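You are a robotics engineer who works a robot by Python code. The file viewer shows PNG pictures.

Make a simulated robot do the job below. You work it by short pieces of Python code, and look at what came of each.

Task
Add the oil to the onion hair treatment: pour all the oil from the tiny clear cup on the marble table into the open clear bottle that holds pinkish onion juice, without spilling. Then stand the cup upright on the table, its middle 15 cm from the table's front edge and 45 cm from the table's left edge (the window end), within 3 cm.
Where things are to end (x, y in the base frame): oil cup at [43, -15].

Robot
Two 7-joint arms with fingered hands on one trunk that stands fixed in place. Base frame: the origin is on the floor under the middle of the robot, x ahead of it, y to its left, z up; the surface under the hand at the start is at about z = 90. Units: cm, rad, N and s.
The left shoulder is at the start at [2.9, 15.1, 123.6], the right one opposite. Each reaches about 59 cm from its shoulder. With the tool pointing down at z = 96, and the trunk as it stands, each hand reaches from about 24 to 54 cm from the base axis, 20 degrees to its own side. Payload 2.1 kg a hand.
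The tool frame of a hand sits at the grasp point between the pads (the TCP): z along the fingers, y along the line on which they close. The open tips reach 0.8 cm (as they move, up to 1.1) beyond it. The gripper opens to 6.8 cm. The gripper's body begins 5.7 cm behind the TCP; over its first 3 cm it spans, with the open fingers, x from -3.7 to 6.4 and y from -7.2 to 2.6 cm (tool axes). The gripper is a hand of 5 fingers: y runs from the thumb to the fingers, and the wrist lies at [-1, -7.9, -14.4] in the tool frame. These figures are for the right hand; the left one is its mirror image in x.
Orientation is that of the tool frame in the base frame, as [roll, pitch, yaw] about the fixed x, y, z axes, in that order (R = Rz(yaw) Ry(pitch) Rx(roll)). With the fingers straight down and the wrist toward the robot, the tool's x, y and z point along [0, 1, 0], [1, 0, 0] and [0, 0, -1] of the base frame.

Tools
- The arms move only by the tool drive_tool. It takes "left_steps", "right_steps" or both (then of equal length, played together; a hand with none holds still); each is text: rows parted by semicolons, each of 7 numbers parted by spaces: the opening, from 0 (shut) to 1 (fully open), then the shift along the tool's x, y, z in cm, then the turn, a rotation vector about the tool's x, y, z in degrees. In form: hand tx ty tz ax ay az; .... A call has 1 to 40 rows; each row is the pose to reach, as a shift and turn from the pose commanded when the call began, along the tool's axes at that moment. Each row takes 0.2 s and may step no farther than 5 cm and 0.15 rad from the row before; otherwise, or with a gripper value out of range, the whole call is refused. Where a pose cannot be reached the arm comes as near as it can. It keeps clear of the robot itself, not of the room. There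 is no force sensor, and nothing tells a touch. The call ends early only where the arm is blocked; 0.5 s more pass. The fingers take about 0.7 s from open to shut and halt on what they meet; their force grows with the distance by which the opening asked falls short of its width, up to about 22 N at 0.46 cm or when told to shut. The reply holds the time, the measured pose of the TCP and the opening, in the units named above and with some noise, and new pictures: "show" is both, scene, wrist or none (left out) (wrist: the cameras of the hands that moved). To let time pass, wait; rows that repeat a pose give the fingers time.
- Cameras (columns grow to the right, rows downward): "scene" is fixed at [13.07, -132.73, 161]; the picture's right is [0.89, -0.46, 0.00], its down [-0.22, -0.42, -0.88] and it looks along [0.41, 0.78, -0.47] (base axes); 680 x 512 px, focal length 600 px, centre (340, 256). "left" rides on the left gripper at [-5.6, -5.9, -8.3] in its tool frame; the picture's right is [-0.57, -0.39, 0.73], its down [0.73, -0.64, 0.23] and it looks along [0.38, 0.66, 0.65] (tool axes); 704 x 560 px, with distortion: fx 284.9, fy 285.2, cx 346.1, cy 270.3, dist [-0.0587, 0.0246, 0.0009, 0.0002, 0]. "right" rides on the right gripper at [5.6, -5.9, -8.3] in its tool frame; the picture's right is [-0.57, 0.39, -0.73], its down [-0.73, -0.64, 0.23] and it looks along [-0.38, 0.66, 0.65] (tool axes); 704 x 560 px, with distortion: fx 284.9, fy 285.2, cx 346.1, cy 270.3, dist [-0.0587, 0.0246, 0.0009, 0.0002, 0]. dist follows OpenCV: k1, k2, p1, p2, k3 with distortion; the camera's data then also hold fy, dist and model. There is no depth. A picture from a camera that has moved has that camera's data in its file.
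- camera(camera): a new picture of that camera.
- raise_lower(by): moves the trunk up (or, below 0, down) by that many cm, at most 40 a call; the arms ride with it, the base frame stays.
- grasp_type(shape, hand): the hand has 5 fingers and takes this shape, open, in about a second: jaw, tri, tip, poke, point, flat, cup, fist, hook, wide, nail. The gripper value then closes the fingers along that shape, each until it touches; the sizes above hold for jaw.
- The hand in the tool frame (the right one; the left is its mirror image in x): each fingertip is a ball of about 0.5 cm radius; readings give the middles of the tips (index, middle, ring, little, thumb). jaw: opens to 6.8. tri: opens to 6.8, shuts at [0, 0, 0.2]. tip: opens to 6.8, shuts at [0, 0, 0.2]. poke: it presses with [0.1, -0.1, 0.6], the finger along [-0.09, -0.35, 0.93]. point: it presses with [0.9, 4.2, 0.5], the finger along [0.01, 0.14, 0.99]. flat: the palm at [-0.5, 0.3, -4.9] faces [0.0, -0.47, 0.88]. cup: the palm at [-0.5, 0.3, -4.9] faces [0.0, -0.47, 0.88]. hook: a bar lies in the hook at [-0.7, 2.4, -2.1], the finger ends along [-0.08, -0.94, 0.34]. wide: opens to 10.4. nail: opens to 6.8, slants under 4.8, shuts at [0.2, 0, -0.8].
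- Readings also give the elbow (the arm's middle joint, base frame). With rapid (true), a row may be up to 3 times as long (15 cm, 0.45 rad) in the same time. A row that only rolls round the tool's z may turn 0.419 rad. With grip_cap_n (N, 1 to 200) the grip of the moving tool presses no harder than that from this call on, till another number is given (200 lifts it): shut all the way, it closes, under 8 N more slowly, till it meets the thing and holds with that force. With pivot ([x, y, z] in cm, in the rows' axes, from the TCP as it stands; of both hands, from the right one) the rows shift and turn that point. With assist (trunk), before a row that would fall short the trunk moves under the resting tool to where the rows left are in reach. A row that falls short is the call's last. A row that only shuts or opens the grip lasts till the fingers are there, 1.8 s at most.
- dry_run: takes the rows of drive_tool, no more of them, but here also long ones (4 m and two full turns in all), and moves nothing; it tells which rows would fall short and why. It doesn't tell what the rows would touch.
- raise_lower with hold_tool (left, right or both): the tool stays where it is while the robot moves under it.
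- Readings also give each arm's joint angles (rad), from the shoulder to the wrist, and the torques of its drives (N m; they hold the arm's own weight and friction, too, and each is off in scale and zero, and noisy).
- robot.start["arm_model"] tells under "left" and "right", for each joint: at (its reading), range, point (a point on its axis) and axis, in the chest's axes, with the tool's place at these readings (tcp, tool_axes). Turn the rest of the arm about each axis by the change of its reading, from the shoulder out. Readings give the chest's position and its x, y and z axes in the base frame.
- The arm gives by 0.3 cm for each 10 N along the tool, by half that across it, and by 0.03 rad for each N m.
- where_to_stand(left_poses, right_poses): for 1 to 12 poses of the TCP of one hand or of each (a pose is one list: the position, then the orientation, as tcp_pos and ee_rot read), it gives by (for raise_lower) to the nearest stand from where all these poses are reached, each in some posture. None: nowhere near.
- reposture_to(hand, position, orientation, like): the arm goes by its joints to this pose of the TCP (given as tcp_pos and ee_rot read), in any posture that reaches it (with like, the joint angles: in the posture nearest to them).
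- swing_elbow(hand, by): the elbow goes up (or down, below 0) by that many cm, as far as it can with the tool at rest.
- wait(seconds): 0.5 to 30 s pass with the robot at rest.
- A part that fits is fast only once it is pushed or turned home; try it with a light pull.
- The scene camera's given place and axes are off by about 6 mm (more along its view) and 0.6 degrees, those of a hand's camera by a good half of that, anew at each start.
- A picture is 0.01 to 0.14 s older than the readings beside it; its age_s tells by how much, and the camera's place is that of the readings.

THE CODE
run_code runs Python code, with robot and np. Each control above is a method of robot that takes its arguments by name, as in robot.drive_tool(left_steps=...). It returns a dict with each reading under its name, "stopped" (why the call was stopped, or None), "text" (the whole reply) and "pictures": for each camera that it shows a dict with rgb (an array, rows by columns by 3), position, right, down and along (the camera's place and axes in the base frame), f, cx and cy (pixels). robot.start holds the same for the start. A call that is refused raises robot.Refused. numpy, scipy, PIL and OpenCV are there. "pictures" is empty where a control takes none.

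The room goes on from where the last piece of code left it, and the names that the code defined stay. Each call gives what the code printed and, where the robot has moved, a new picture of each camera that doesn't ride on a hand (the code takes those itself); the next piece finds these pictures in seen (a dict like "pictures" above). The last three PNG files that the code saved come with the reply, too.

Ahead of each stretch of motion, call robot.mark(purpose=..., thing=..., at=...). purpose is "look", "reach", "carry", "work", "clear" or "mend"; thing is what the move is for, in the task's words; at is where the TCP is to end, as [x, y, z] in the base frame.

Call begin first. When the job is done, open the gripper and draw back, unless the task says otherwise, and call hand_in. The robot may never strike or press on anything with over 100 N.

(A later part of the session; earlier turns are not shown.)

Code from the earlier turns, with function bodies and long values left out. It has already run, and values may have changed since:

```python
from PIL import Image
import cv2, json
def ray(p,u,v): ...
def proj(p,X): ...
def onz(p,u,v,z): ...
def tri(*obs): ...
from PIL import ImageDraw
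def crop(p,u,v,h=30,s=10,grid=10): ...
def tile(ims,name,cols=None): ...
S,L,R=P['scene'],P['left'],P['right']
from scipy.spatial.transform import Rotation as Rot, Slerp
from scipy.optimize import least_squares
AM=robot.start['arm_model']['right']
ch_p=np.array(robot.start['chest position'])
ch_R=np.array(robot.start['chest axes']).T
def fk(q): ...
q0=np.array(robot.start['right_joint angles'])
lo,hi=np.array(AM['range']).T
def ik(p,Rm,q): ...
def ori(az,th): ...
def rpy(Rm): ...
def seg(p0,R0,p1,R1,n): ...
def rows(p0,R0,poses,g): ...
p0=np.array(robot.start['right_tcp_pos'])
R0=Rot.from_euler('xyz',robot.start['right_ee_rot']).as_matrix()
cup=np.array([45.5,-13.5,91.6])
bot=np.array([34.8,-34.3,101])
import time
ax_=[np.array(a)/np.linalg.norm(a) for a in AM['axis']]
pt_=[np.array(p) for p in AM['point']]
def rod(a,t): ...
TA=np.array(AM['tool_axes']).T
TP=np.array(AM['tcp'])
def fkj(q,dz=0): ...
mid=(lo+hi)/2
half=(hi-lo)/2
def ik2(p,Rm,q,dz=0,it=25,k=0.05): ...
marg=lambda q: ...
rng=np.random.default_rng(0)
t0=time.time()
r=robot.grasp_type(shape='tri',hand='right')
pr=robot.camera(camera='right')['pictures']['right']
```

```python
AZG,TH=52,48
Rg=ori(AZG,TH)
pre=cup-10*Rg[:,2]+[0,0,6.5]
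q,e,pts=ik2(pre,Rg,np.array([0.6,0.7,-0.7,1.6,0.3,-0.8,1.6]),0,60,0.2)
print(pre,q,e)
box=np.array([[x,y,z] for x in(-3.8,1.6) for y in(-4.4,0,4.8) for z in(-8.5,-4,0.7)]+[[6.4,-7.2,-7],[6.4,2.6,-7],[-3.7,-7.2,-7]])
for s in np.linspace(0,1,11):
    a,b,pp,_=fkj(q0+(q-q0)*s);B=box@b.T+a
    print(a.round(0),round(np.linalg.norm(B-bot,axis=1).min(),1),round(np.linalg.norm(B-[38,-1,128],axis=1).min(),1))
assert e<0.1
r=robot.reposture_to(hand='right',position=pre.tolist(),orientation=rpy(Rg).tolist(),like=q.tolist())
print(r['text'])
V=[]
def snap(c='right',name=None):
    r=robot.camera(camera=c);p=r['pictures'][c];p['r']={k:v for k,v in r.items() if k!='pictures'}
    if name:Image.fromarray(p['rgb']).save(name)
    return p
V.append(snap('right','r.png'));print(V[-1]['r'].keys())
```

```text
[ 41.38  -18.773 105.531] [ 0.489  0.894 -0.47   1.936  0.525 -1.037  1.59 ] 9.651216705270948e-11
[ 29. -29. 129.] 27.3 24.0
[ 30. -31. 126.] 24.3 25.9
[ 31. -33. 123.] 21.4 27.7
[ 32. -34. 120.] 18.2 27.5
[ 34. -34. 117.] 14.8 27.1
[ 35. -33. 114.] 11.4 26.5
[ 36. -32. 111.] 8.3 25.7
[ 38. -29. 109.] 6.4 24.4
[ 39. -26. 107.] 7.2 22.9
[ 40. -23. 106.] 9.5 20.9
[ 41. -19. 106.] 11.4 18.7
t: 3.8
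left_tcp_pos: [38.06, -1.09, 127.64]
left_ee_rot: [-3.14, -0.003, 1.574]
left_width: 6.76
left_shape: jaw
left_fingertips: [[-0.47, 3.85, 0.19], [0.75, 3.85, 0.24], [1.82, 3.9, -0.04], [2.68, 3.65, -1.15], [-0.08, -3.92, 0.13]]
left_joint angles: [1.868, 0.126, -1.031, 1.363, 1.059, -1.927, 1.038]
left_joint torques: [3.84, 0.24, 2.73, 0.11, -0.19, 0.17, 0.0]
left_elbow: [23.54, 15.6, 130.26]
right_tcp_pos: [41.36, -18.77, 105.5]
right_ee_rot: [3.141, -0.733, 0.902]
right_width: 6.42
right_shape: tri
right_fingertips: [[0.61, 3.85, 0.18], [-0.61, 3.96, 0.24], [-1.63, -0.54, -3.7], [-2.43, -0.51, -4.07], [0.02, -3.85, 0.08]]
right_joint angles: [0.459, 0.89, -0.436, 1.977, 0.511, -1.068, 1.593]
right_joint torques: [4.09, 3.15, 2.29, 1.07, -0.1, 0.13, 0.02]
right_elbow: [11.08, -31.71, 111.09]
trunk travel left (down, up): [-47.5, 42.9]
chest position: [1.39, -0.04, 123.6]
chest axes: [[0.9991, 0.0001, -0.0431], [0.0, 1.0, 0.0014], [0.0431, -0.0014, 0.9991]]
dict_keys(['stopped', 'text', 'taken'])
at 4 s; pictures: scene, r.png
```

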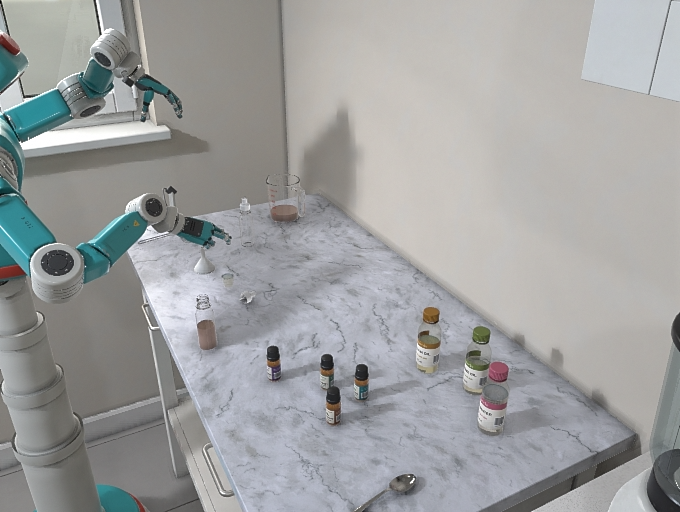

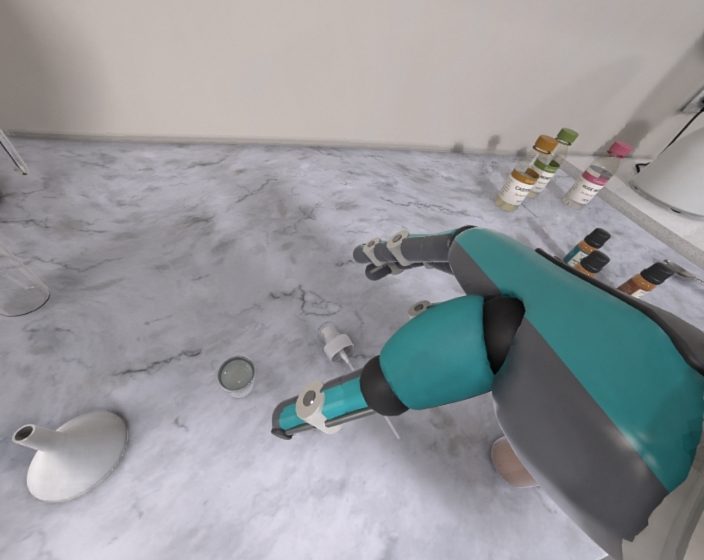

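```python
RES=0.1;X0,X1,Y0,Y1=27,78,-75,30
gx,gy=np.meshgrid(np.arange(X0,X1,RES),np.arange(Y0,Y1,RES))
def warp(p,z=90):
    G=np.stack([gx.ravel(),gy.ravel(),np.full(gx.size,z)],1)
    c=(G-p['position']);dep=c@p['along'];rr=np.hypot(c@p['right'],c@p['down'])/np.maximum(dep,1e-3)
    uv=proj(p,G);uv[(dep<1)|(rr>1.9)]=-100
    return cv2.remap(p['rgb'],uv[:,0].reshape(gx.shape).astype('f4'),uv[:,1].reshape(gx.shape).astype('f4'),cv2.INTER_CUBIC)
tile([Image.fromarray(warp(p)) for p in (S,L,R,V[0])],'a.png')
crop(V[0],237,376,30,14).save('b.png')
```

```text
at 4 s; pictures: b.png
```

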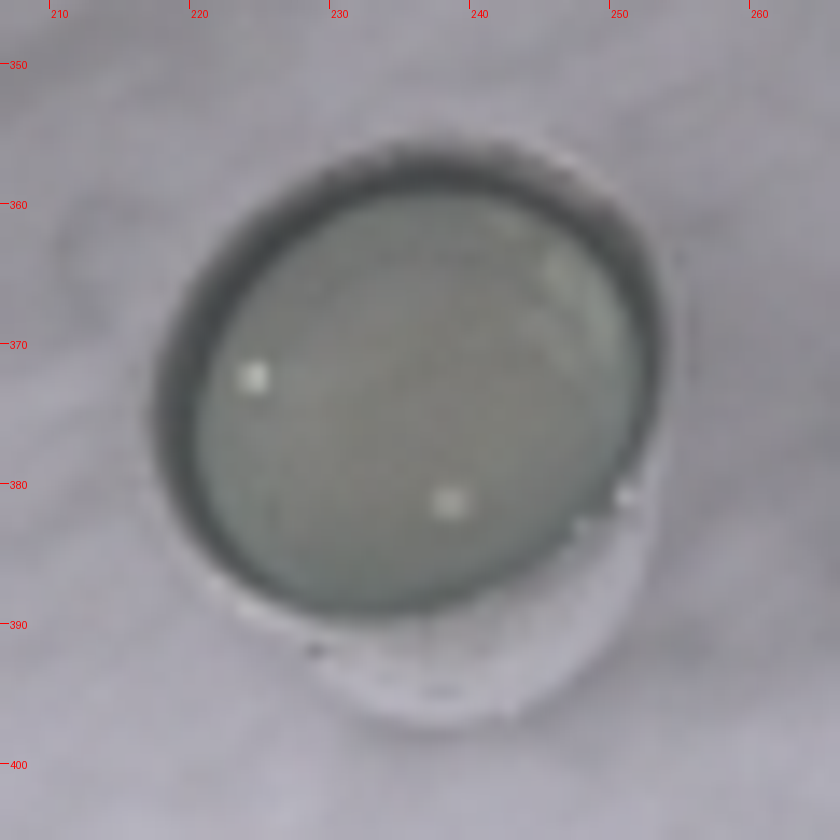

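```python
def prep(w):
    g=cv2.cvtColor(w,cv2.COLOR_RGB2GRAY).astype('f4')
    sat=cv2.cvtColor(w,cv2.COLOR_RGB2HSV)[...,1]
    bad=((g<35)|(sat>70)).astype('u1')
    return cv2.GaussianBlur(g,(0,0),1.2)-cv2.GaussianBlur(g,(0,0),8),cv2.dilate(bad,np.ones((9,9),'u1'))
OBJ=[(45.5,-13.5,3.5),(42.6,-3.5,5),(47,-22.3,3.5),(34.8,-34.3,5)]
def match(pa,pb,z=90,h=22,sr=25,step=22,thr=0.75):
    A,ba=prep(warp(pa,z));B,bb=prep(warp(pb,z));out=[]
    for i in range(h+sr,A.shape[0]-h-sr,step):
        for j in range(h+sr,A.shape[1]-h-sr,step):
            x,y=gx[i,j],gy[i,j]
            if any(np.hypot(x-a,y-b)<c+1 for a,b,c in OBJ) or x>72:continue
            if ba[i-h:i+h+1,j-h:j+h+1].any() or bb[i-h:i+h+1,j-h:j+h+1].any():continue
            T=A[i-h:i+h+1,j-h:j+h+1]
            if T.std()<1.5:continue
            m=cv2.matchTemplate(B[i-h-sr:i+h+sr+1,j-h-sr:j+h+sr+1],T,cv2.TM_CCOEFF_NORMED)
            _,mx,_,(u,v)=cv2.minMaxLoc(m)
            if mx<thr or min(u,v)<1 or max(u,v)>=2*sr:continue
            du=0.5*(m[v,u-1]-m[v,u+1])/(m[v,u-1]-2*mx+m[v,u+1]);dv=0.5*(m[v-1,u]-m[v+1,u])/(m[v-1,u]-2*mx+m[v+1,u])
            out.append(np.r_[proj(pa,[x,y,z])[0],proj(pb,[x+(u+du-sr)*RES,y+(v+dv-sr)*RES,z])[0]])
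    return np.array(out)
def adj(p,e):
    q=dict(p);C=np.stack([p['right'],p['down'],p['along']],1);C2=C@Rot.from_rotvec(e[3:6]).as_matrix()
    q['position']=p['position']+C@e[:3];q['right'],q['down'],q['along']=C2.T;return q
def norm_uv(p,uv):
    if p.get('dist') is not None:
        K=np.array([[p['f'],0,p['cx']],[0,p['fy'],p['cy']],[0,0,1.]])
        xy=cv2.undistortPointsIter(uv.reshape(-1,1,2).astype(float),K,np.array(p['dist'],float),None,None,(3,50,1e-9))[:,0]
    else: xy=(uv-[p['cx'],p['cy']])/p['f']
    return np.c_[xy,np.ones(len(xy))]
def onzs(p,n,z):
    d=n@np.stack([p['right'],p['down'],p['along']]);return p['position']+d*((z-p['position'][2])/d[:,2])[:,None]
views={'S':(S,0),'L':(L,1),'R':(R,2),'V0':(V[0],2)}
M={}
for a,b in [('R','V0'),('L','V0'),('L','R'),('S','R'),('S','L'),('S','V0')]:
    M[a,b]=match(views[a][0],views[b][0]);print(a,b,len(M[a,b]))
def bundle(extra=[]):
    names=list(views);N={k:norm_uv(views[k[0]][0],m[:,:2]) for k,m in M.items() if len(m)>3}
    def cams(x):return {n:adj(views[n][0],x[1+6*views[n][1]:7+6*views[n][1]]+(x[19+6*i:25+6*i] if views[n][1] else 0)) for i,n in enumerate(names)}
    sig=np.r_[[.4,.4,.7,.007,.007,.007],[.22]*3,[.004]*3,[.22]*3,[.004]*3,np.tile([.04]*3+[.0015]*3,len(names))]
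    def res(x,split=False):
        c=cams(x);o={k:(proj(c[k[1]],onzs(c[k[0]],N[k],x[0]))-M[k][:,2:]) for k in N}
        if split:return o
        rr=np.concatenate([v.ravel() for v in o.values()])/0.7
        rr=np.sign(rr)*np.sqrt(np.log1p(rr**2))
        return np.r_[rr,(x[0]-90)/1.0,x[1:]/sig]
    x=np.r_[90,np.zeros(len(sig))]
    s=least_squares(res,x,x_scale=np.r_[1,sig]);x=s.x
    sd=np.sqrt(np.diag(np.linalg.inv(s.jac.T@s.jac)))
    print('z',x[0],sd[0]);print(x[1:19].reshape(3,6));print(sd[1:19].reshape(3,6))
    for k,v in res(x,True).items():print(k,np.median(np.linalg.norm(v,axis=1)).round(2),end='; ')
    return x,cams(x)
xb,C=bundle()
print()
print('cup',tri((C['S'],227,275.5),(C['L'],591,240),(C['R'],139,188.8),(C['V0'],235.7,372.7)))
print('bottle',tri((C['S'],202,297),(C['R'],218.7,341.5)))
print('corner',tri((C['S'],118.5,231),(C['L'],446,541)))
```

```text
R V0 210
L V0 158
L R 197
S R 335
S L 224
S V0 198
z 90.42191456657191 0.1543460950411501
[[-0.564 -0.211  1.252  0.008  0.001 -0.   ]
 [ 0.147 -0.101  0.114 -0.003 -0.001  0.003]
 [-0.317  0.07  -0.075  0.003 -0.     0.001]]
[[0.235 0.138 0.292 0.    0.002 0.001]
 [0.101 0.111 0.133 0.002 0.002 0.002]
 [0.07  0.084 0.147 0.001 0.001 0.002]]
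('R', 'V0') 0.14; ('L', 'V0') 0.12; ('L', 'R') 0.08; ('S', 'R') 0.13; ('S', 'L') 0.2; ('S', 'V0') 0.22; 
cup (array([ 45.337, -13.299,  93.042]), [0.01, 0.01, 0.02, 0.02])
bottle (array([ 34.548, -33.911, 101.536]), [0.01, 0.01])
corner (array([27.939, 29.56 , 90.151]), [0.08, 0.08])
at 4 s; pictures: none, as the robot has not moved
```

```python
def avg(c,n=8):
    ps=[robot.camera(camera=c)['pictures'][c] for _ in range(n)]
    p=dict(ps[0]);p['rgb']=np.mean([q['rgb'] for q in ps],0).round().astype('u1')
    for k in('position','right','down','along'):p[k]=np.mean([q[k] for q in ps],0)
    return p
EK={'scene':0,'left':1,'right':2}
def cal(c,n=8):return adj(avg(c,n),xb[1+6*EK[c]:7+6*EK[c]])
def circ(c,r,Rm=np.eye(3),n=48):
    t=np.linspace(0,2*np.pi,n,endpoint=False);return np.array(c)+np.c_[r*np.cos(t),r*np.sin(t),0*t]@Rm.T
def over(p,center,h,s,curves=[],gain=1):
    u,v=np.round(proj(p,center)[0]).astype(int)
    q=dict(p)
    if gain!=1:
        m=p['rgb'][max(v-h,0):v+h,max(u-h,0):u+h].mean((0,1));q['rgb']=np.clip((p['rgb']-m)*gain+135,0,255).astype('u1')
    im=crop(q,u,v,h,s);d=ImageDraw.Draw(im)
    for X,col in curves:
        for a,b in (proj(p,X)-[u-h-.5,v-h-.5])*s:d.ellipse([a-1,b-1,a+1,b+1],fill=col)
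    return im
s1,r1,l1=cal('scene'),cal('right'),cal('left')
cc=np.array([45.337,-13.3,93.04])
cv=[(circ(cc,1.35),'red'),(circ([cc[0],cc[1],90.42],0.95),'blue')]
tile([over(s1,cc-[0,0,1],12,20,[],2),over(r1,cc-[0,0,.5],30,8,[],2.5),over(l1,cc,20,12,[],2.5),over(s1,cc-[0,0,1],12,20,cv,2),over(r1,cc-[0,0,.5],30,8,cv,2.5),over(l1,cc,20,12,cv,2.5)],'a.png',3)
```

```text
at 4 s; pictures: a.png
```

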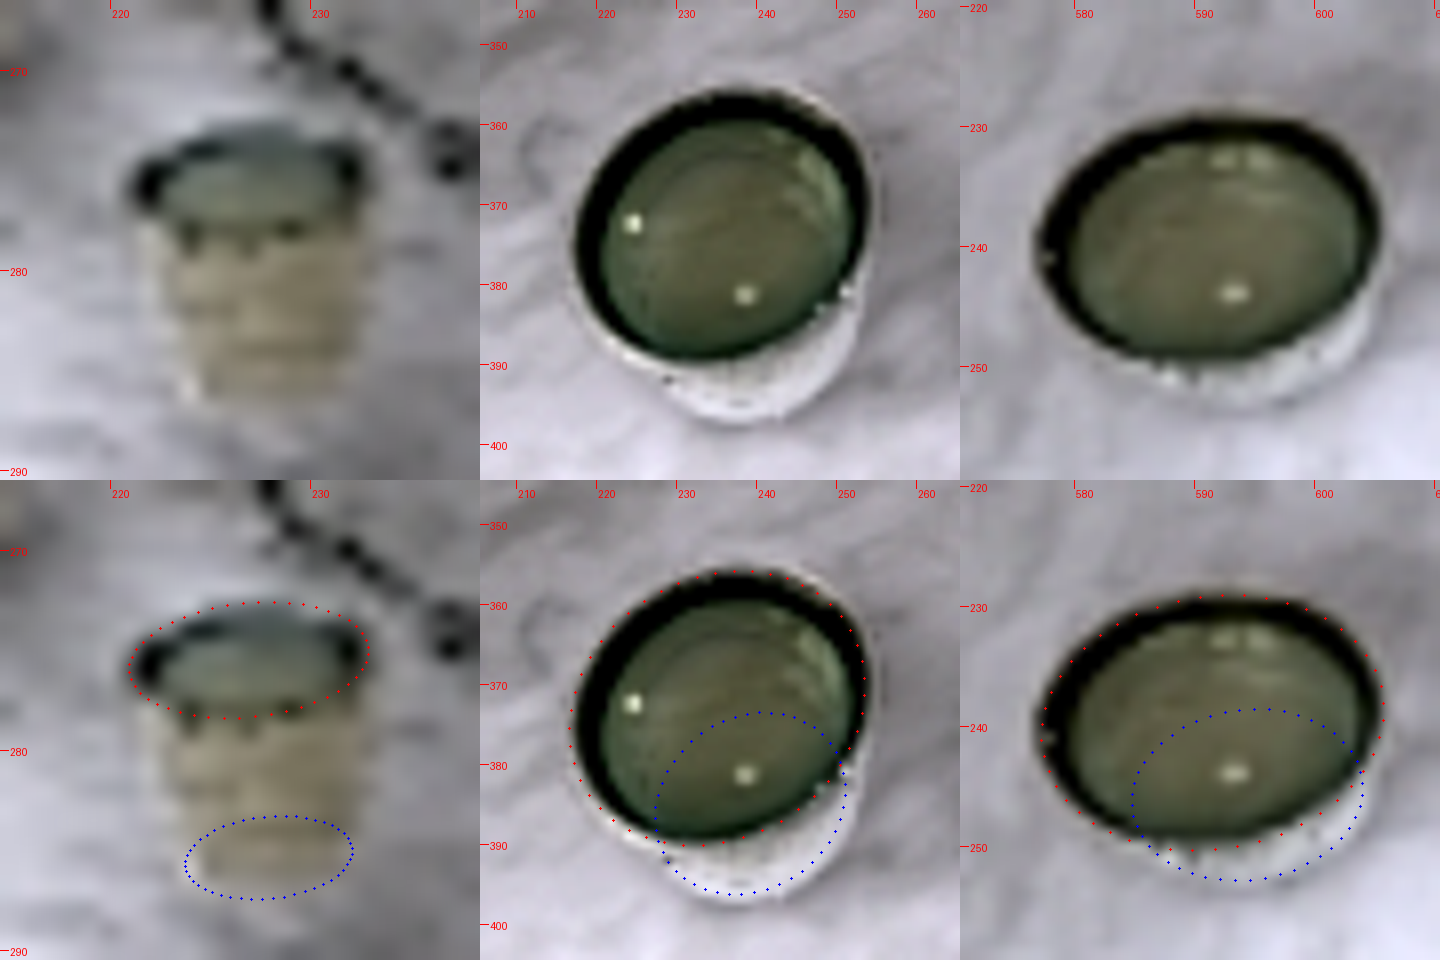

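```python
cmd=[pre.copy(),Rg.copy()]
def ease(n):
    s=np.linspace(0,1,n+1)[1:];return 0.5*s+0.5*(3*s*s-2*s**3)
def line(p1,R1,n,start=None):
    p0_,R0_=start or cmd;sl=Slerp([0,1],Rot.from_matrix([R0_,R1]))
    return [(p0_+(np.array(p1)-p0_)*s,sl(min(s,1)).as_matrix()) for s in ease(n)]
def go(poses,g,**kw):
    r=robot.drive_tool(right_steps=rows(cmd[0],cmd[1],poses,g),**kw)
    cmd[0],cmd[1]=poses[-1][0].copy(),poses[-1][1].copy()
    Rm=Rot.from_euler('xyz',r['right_ee_rot']).as_matrix()
    print('stopped',r['stopped'],'t',r['t'],'tcp',r['right_tcp_pos'],'err',np.array(r['right_tcp_pos'])-cmd[0],np.degrees(Rot.from_matrix(Rm@cmd[1].T).as_rotvec()))
    print('w',r['right_width'],r['right_fingertips'],'q',r['right_joint angles'],'elbow',r['right_elbow'])
    if r['stopped'] or 'short' in r['text']:print(r['text'])
    return r
def dry(poses,g=1):print(robot.dry_run(right_steps=rows(cmd[0],cmd[1],poses,g))['text'])
ZT=90.42
dg=np.array([np.cos(np.radians(AZG)),np.sin(np.radians(AZG)),0])
gp=np.array([cc[0],cc[1],92.05])-0.3*dg
mid1=gp-2.2*Rg[:,2]+[0,0,1.6]
ps=line(mid1,Rg,7)
dry(ps+[(gp,Rg)])
robot.mark(purpose='reach',thing='tiny clear cup of oil',at=gp.tolist())
r=go(ps,np.linspace(1,0.62,8)[1:])
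v=avg('right',4);V.append(v);Image.fromarray(v['rgb']).save('r.png')
r2=adj(v,xb[13:19])
Rm=Rot.from_euler('xyz',r['right_ee_rot']).as_matrix();tips=np.array(r['right_fingertips'])@Rm.T+r['right_tcp_pos']
over(r2,cc,80,6,cv+[(circ(t,0.5,np.stack([r2['right'],r2['down'],r2['along']],1)),'yellow') for t in tips[[0,1,4]]]).save('a.png')
```

```text
every row is in reach
right fingertips at the last pose, as now bent (base frame): [[48.5, -15.4, 92.3], [48.1, -16.1, 91.4], [42.5, -16.1, 93.6], [42.0, -16.7, 93.4], [42.1, -11.1, 92.0]]
stopped None t 5.7 tcp [44.38, -14.68, 95.41] err [0.134 0.016 0.125] [-0.017 -0.019 -0.227]
w 4.34 [[0.44, 2.61, 0.28], [-0.66, 2.61, 0.14], [-1.62, -0.47, -3.57], [-2.45, -0.53, -4.05], [0.02, -2.6, 0.21]] q [0.44, 0.552, -0.569, 1.541, 0.197, -0.775, 1.571] elbow [12.15, -25.44, 106.61]
at 6 s; pictures: scene, r.png, a.png
```

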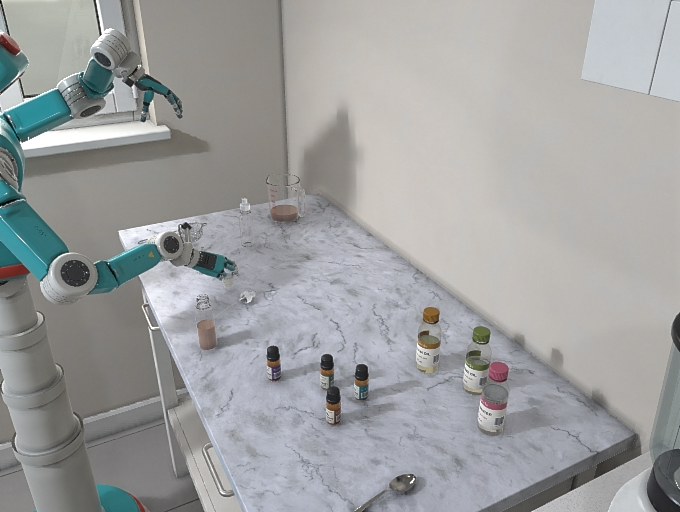

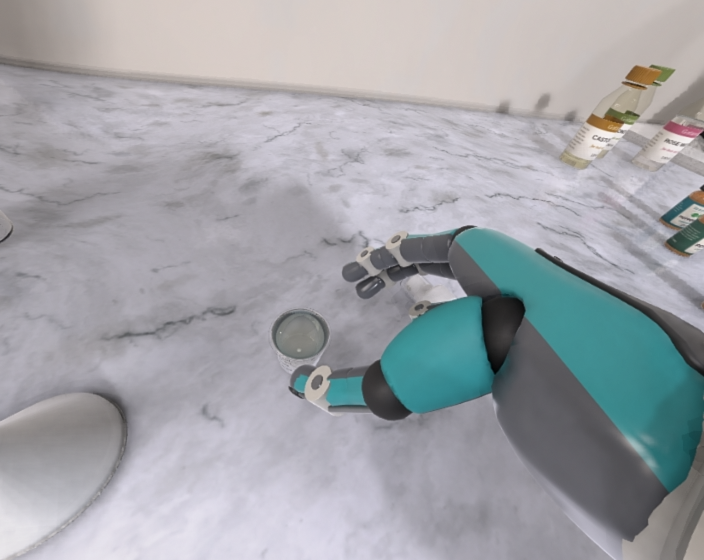

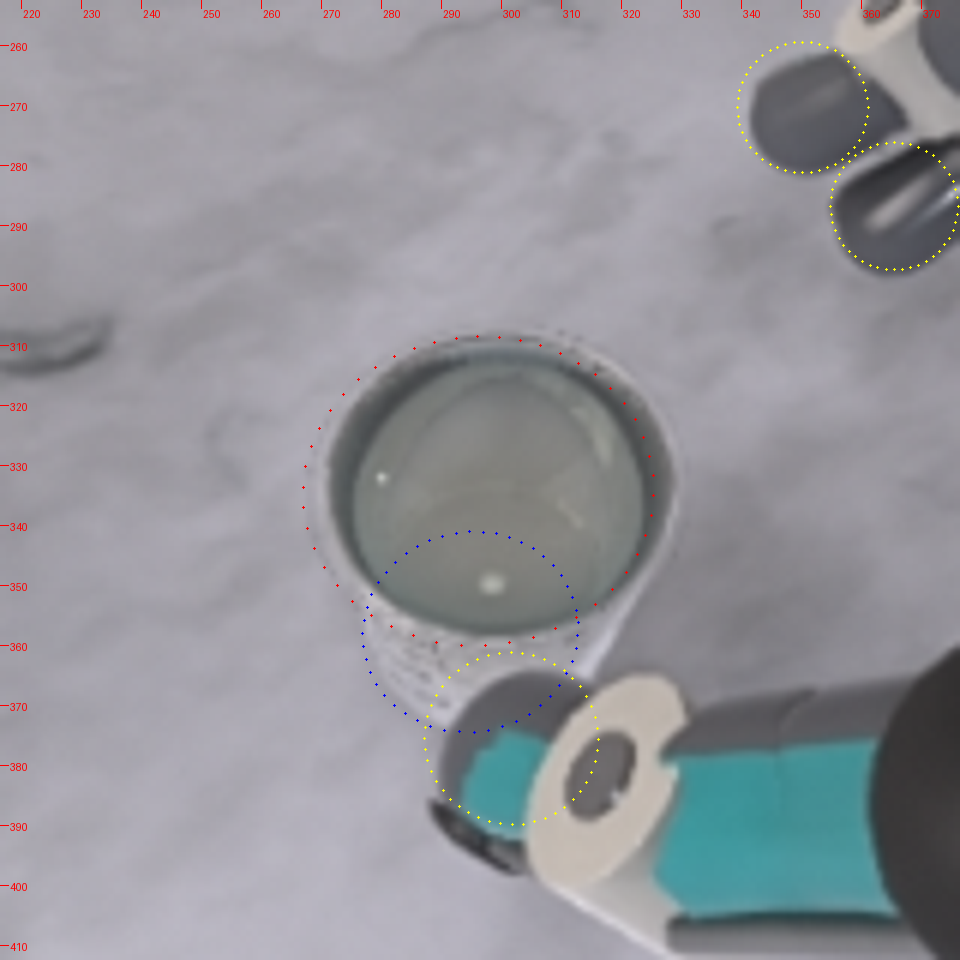

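```python
views['V1']=(V[1],2)
for a in ('V0','R','L'):M[a,'V1']=match(views[a][0],V[1],90.4,thr=0.8);print(len(M[a,'V1']))
xb,C=bundle();print()
X,e=tri((C['S'],227,275.5),(C['L'],591,240),(C['R'],139,188.8),(C['V0'],235.7,372.7),(C['V1'],300,333.5));print(X,e)
print('bottle',tri((C['S'],202,297),(C['R'],218.7,341.5)))
r2=adj(avg('right',10),xb[13:19])
cv=[(circ(X,1.35),'red'),(circ([X[0],X[1],xb[0]],0.98),'blue'),(circ(X-[0,0,.3],1.22),'yellow')]
tile([over(r2,X-[0,0,.5],40,9,[],3),over(r2,X-[0,0,.5],40,9,cv,3)],'a.png')
```

```text
161
238
149
z 90.12312354660725 0.13291360908032818
[[-0.562  0.043  0.629  0.008  0.002  0.001]
 [ 0.161 -0.041  0.155 -0.002 -0.     0.003]
 [-0.389  0.165 -0.094  0.001  0.     0.002]]
[[0.221 0.124 0.23  0.    0.001 0.001]
 [0.096 0.105 0.132 0.002 0.002 0.002]
 [0.062 0.079 0.147 0.001 0.001 0.001]]
('R', 'V0') 0.14; ('L', 'V0') 0.13; ('L', 'R') 0.08; ('S', 'R') 0.13; ('S', 'L') 0.2; ('S', 'V0') 0.22; ('V0', 'V1') 0.15; ('R', 'V1') 0.15; ('L', 'V1') 0.19; 
[ 45.357 -13.311  92.746] [0.02, 0.02, 0.01, 0.02, 0.03]
bottle (array([ 34.485, -34.019, 101.294]), [0.02, 0.02])
at 6 s; pictures: a.png
```

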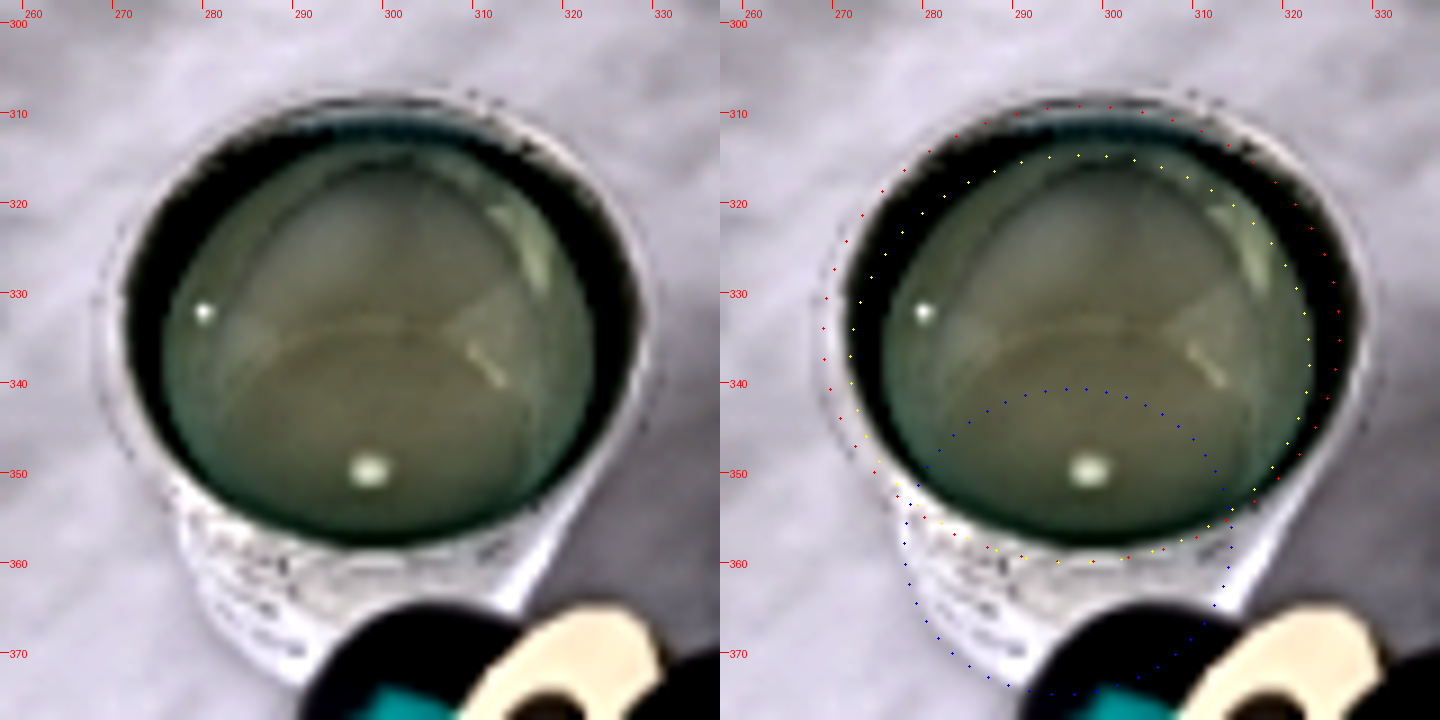

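```python
def avgf(c,n):
    ps=[robot.camera(camera=c)['pictures'][c] for _ in range(n)]
    return np.mean([q['rgb'] for q in ps],0)
fr=avgf('right',20);fs=avgf('scene',20);fl=avgf('left',12)
def hp(f,u,v,h,s,g=8,sg=2.5):
    G=f.mean(2).astype('f4');D=np.clip(128+g*(G-cv2.medianBlur(G.astype('u1'),9)),0,255).astype('u1')
    return crop({'rgb':np.dstack([D]*3)},u,v,h,s)
def lin(f,u,v,h,s,a,b):
    D=np.clip((f-a)/(b-a)*255,0,255).astype('u1');return crop({'rgb':D},u,v,h,s)
print(fr[300,280],fs[268,222],fl[225,580])
tile([lin(fr,299,335,48,8,125,185),hp(fr,299,335,48,8)],'a.png')
tile([lin(fs,228,278,16,20,90,200),lin(fl,591,240,22,15,100,200)],'b.png')
```

```text
[158.35 155.7  163.35] [ 51.15  96.75 100.2 ] [141.333 147.25  159.   ]
at 6 s; pictures: a.png, b.png
```

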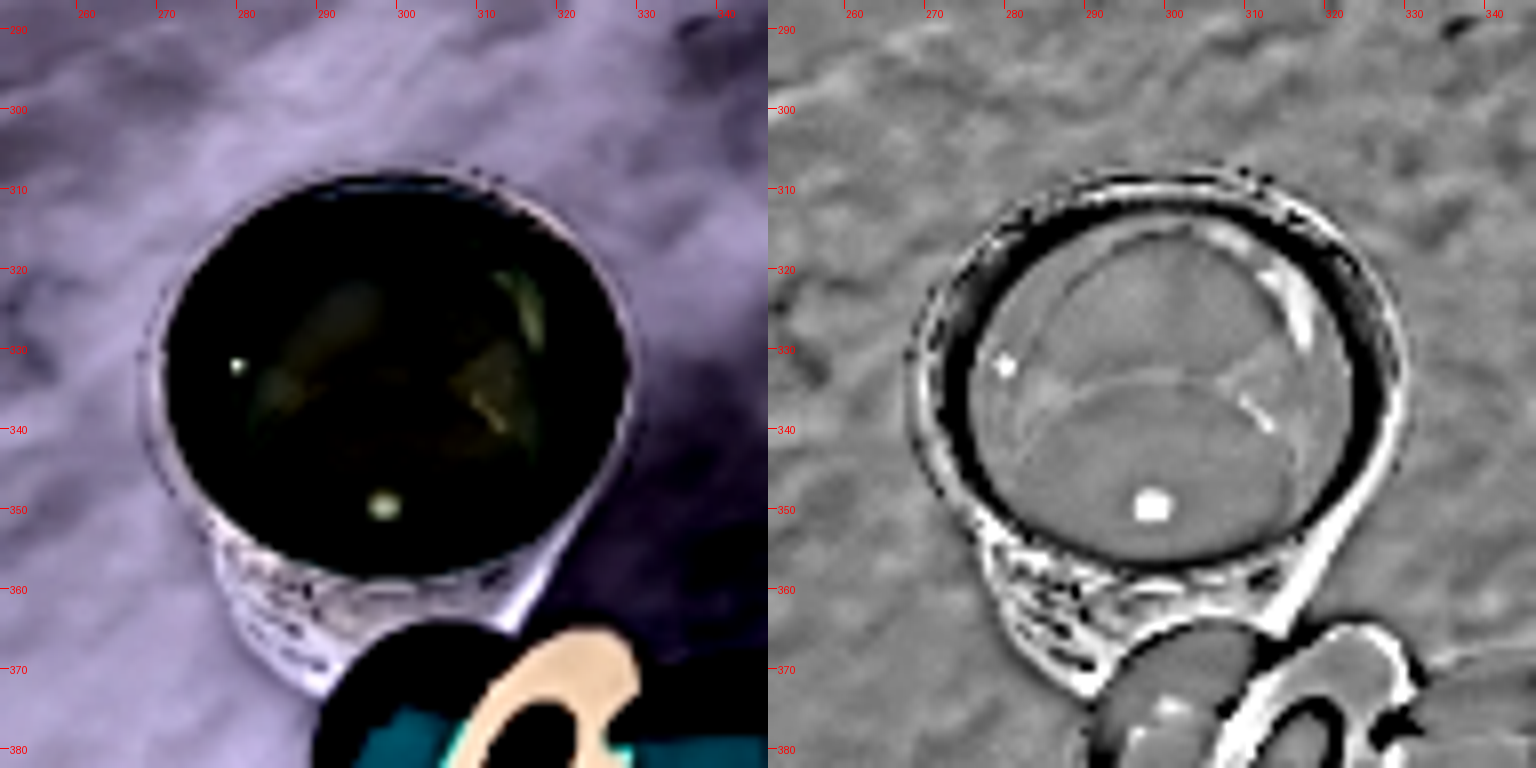

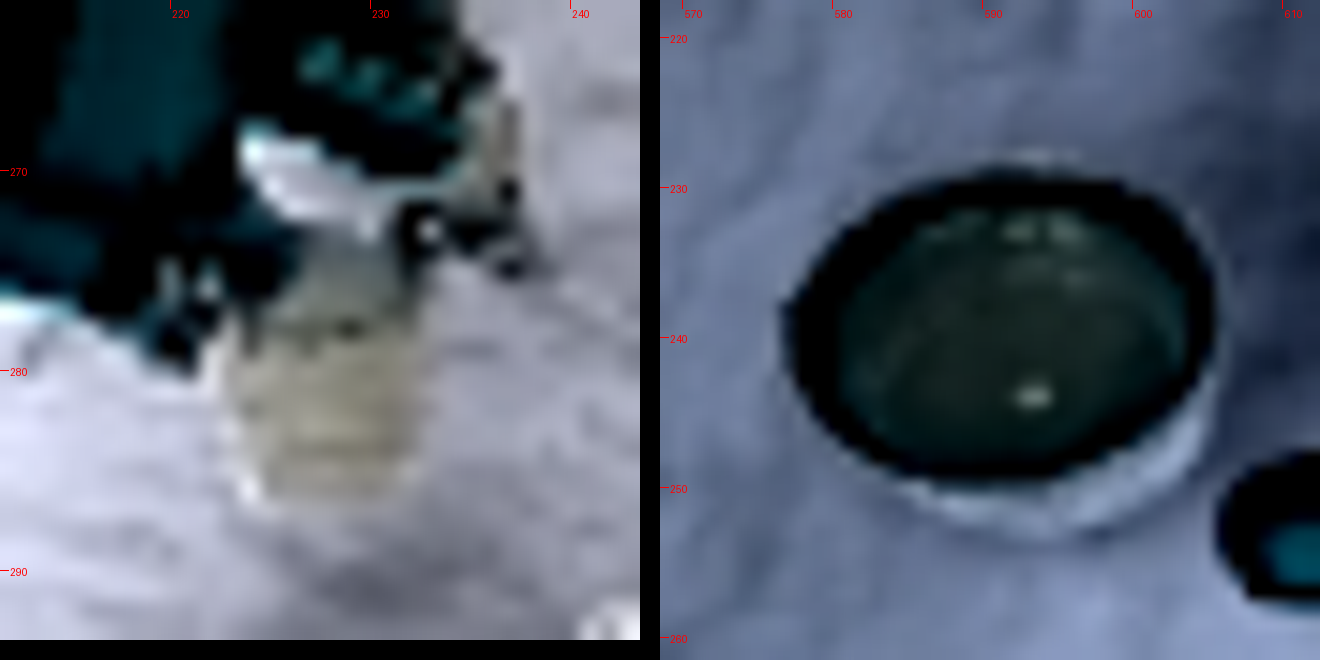

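```python
def state(n=8):
    # mean tool pose from the camera's reported place
    p=avg('right',n);return p
# nominal camera mount in the tool frame, from start data
def toolpose(r):return np.array(r['right_tcp_pos']),Rot.from_euler('xyz',r['right_ee_rot']).as_matrix()
pp=r['pictures']; 
p_s,R_s=toolpose(robot.start)
Cm=R_s.T@np.stack([R['right'],R['down'],R['along']],1);cm=R_s.T@(R['position']-p_s)
print(cm,Cm.T)
p_s,R_s=toolpose(r);v=V[1]
Cm2=R_s.T@np.stack([v['right'],v['down'],v['along']],1);cm2=R_s.T@(v['position']-p_s)
print(cm2,Cm2.T)
u_,_,vt=np.linalg.svd(Cm+Cm2);Cm=u_@vt;cm=(cm+cm2)/2
def tool_of(p):
    Rt=np.stack([p['right'],p['down'],p['along']],1)@Cm.T;return p['position']-Rt@cm,Rt
def toolcam(p,e=None):
    q=dict(p);q['position']=cm.copy();q['right'],q['down'],q['along']=Cm.T
    return adj(q,xb[13:19] if e is None else e)
v=avg('right',10);pt,Rt=tool_of(v);print('tool',pt,pt-cmd[0],np.degrees(Rot.from_matrix(Rt@cmd[1].T).as_rotvec()))
tc=toolcam(v);tips=np.array(r['right_fingertips'])
print(proj(tc,tips[[0,1,4]]))
r2=adj(v,xb[13:19])
for z in (92.6,92.75,92.9):
    print(z,onz(r2,300,333.5,z),np.linalg.norm(onz(r2,271,333.5,z)-onz(r2,329.2,333.5,z)))
CR=np.stack([tc['right'],tc['down'],tc['along']],1)
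over(tc,[0,0,0],85,6,[(circ(t,0.48,CR),'yellow') for t in tips[[0,1,4]]],1.6).save('a.png')
print(xb[19:].reshape(-1,6))
```

```text
[ 5.609 -5.874 -8.141] [[-0.567  0.387 -0.727]
 [-0.732 -0.642  0.229]
 [-0.378  0.662  0.647]]
[ 5.32  -5.955 -8.225] [[-0.566  0.386 -0.729]
 [-0.733 -0.64   0.229]
 [-0.378  0.664  0.645]]
tool [ 44.267 -14.775  95.349] [ 0.021 -0.078  0.065] [-0.09  -0.035 -0.236]
[[354.065 270.511]
 [369.256 286.902]
 [306.99  375.75 ]]
92.6 [ 45.398 -13.414  92.6  ] 2.782125103327618
92.75 [ 45.317 -13.394  92.75 ] 2.7484067907216976
92.9 [ 45.235 -13.374  92.9  ] 2.714688478115776
[[ 0.    -0.    -0.    -0.    -0.    -0.   ]
 [ 0.005 -0.001  0.005 -0.    -0.     0.   ]
 [ 0.007  0.026 -0.043  0.001  0.001 -0.001]
 [ 0.051 -0.     0.151 -0.    -0.001  0.001]
 [-0.071 -0.021 -0.111 -0.001 -0.    -0.   ]]
at 6 s; pictures: a.png
```

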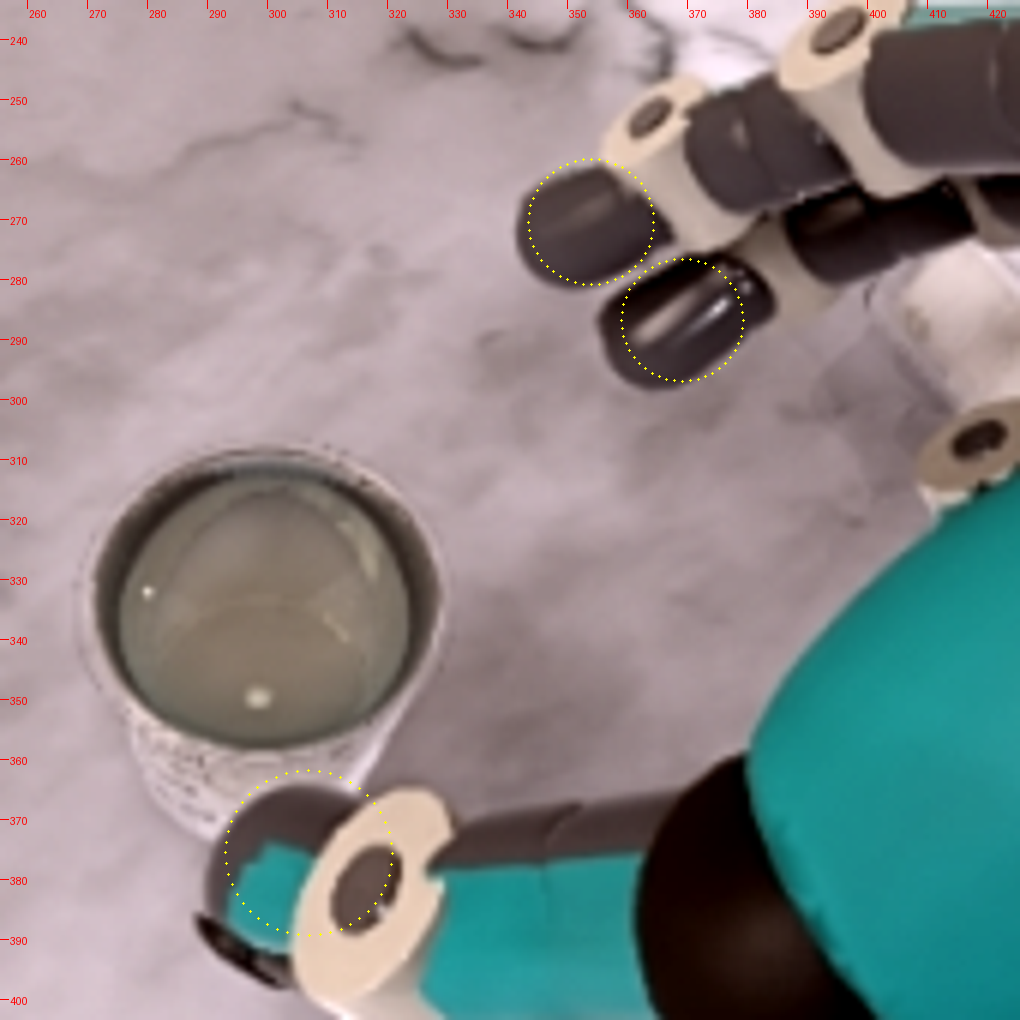

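```python
cm=np.array([5.6,-5.9,-8.3])
TIPOBS=[(tips[0],(351.5,271.3)),(tips[1],(365.5,288)),(tips[4],(304,378))]
views['V0']=({**r1,**{k:adj(r1,np.zeros(6))[k] for k in ()}},2) if False else views['V0']
def bundle():
    names=list(views);N={k:norm_uv(views[k[0]][0],m[:,:2]) for k,m in M.items() if len(m)>3}
    def cams(x):return {n:adj(views[n][0],x[1+6*views[n][1]:7+6*views[n][1]]+(x[19+6*i:25+6*i] if views[n][1] else 0)) for i,n in enumerate(names)}
    sig=np.r_[[.4,.4,.7,.007,.007,.007],[.22]*3,[.004]*3,[.22]*3,[.004]*3,np.tile([.07]*3+[.002]*3,len(names))]
    def res(x,split=False):
        c=cams(x);o={k:(proj(c[k[1]],onzs(c[k[0]],N[k],x[0]))-M[k][:,2:]) for k in N}
        if split:return o
        rr=np.concatenate([v.ravel() for v in o.values()])/0.7
        rr=np.sign(rr)*np.sqrt(np.log1p(rr**2))
        tc=toolcam(R,x[13:19]);ft=np.concatenate([proj(tc,a)[0]-b for a,b in TIPOBS])/1.2
        return np.r_[rr,(x[0]-90)/0.5,x[1:]/sig,ft]
    x=np.r_[90,np.zeros(len(sig))]
    s=least_squares(res,x,x_scale=np.r_[1,sig]);x=s.x
    sd=np.sqrt(np.diag(np.linalg.inv(s.jac.T@s.jac)))
    print('z',x[0],sd[0]);print(x[1:19].reshape(3,6));print('tips',s.fun[-2*len(TIPOBS):]);print(x[19:].reshape(-1,6))
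    for k,v in res(x,True).items():print(k,np.median(np.linalg.norm(v,axis=1)).round(2),end='; ')
    print();return x,cams(x)
views['V1']=(v,2)
xb,C=bundle()
X,e=tri((C['S'],227,275.5),(C['L'],591,240),(C['R'],139,188.8),(C['V0'],235.7,372.7),(C['V1'],300,333.5));print(X,e)
print('bottle',tri((C['S'],202,297),(C['R'],218.7,341.5)))
pt,Rt=tool_of(v);print('tool',pt,pt-cmd[0])
Xl=onz(adj(v,xb[13:19]),300,333.5,X[2]);print('cup from last view',Xl)
```

```text
z 90.03843118379969 0.12185997218207627
[[-0.392  0.138  0.315  0.008  0.002  0.   ]
 [ 0.195 -0.092  0.097 -0.002 -0.     0.003]
 [-0.28   0.221 -0.041  0.001  0.     0.001]]
tips [-0.075  0.762  0.909  0.41  -0.22  -0.601]
[[-0.    -0.     0.    -0.    -0.    -0.   ]
 [ 0.02  -0.009  0.01  -0.001 -0.     0.001]
 [-0.022  0.078 -0.074  0.001  0.001 -0.001]
 [ 0.044 -0.033  0.156  0.    -0.001  0.001]
 [-0.095 -0.056 -0.1   -0.001 -0.001 -0.   ]]
('R', 'V0') 0.14; ('L', 'V0') 0.12; ('L', 'R') 0.08; ('S', 'R') 0.13; ('S', 'L') 0.2; ('S', 'V0') 0.21; ('V0', 'V1') 0.15; ('R', 'V1') 0.15; ('L', 'V1') 0.19; 
[ 45.373 -13.408  92.667] [0.02, 0.02, 0.01, 0.02, 0.03]
bottle (array([ 34.488, -34.167, 101.234]), [0.01, 0.01])
tool [ 44.242 -14.784  95.172] [-0.004 -0.087 -0.113]
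cup from last view [ 45.292 -13.51   92.667]
at 6 s; pictures: none, as the robot has not moved
```

```python
ZT=90.04;cc=np.array([45.34,-13.45,92.68])
gp=np.array([cc[0],cc[1],91.6])-0.12*dg
robot.mark(purpose='reach',thing='tiny clear cup of oil',at=gp.tolist())
r=go(line(gp,Rg,6),[0.62,0.62,0.62,0.62,0.6,0.56])
v=avg('right',8);V.append(v);Image.fromarray(v['rgb']).save('r.png')
pt,Rt=tool_of(v);print('tool',pt,pt-cmd[0])
r2=adj(v,xb[13:19]);tc=toolcam(v);tips=np.array(r['right_fingertips'])
cv=[(circ(cc,1.375),'red'),(circ([cc[0],cc[1],ZT],1.0),'blue')]
over(r2,cc-[0,0,1],75,7,cv+[(circ(Rt@t+pt,0.48,Rt@CR),'yellow') for t in tips[[0,1,4]]],1.5).save('a.png')
s1=cal('scene',6);l1=cal('left',6)
tile([over(s1,cc-[0,0,1],25,12,cv),over(l1,cc,40,8,cv)],'b.png')
```

```text
stopped None t 7.3 tcp [45.36, -13.47, 91.54] err [ 0.094  0.075 -0.06 ] [-0.017 -0.019 -0.227]
w 3.82 [[0.5, 2.42, 0.37], [-0.53, 2.37, 0.19], [-1.62, -0.47, -3.57], [-2.25, -0.45, -4.13], [-0.03, -2.33, 0.14]] q [0.466, 0.424, -0.586, 1.295, 0.11, -0.616, 1.566] elbow [13.45, -22.91, 105.75]
tool [ 45.266 -13.463  91.388] [ 0.     0.081 -0.212]
at 7 s; pictures: scene, r.png, a.png, b.png
```

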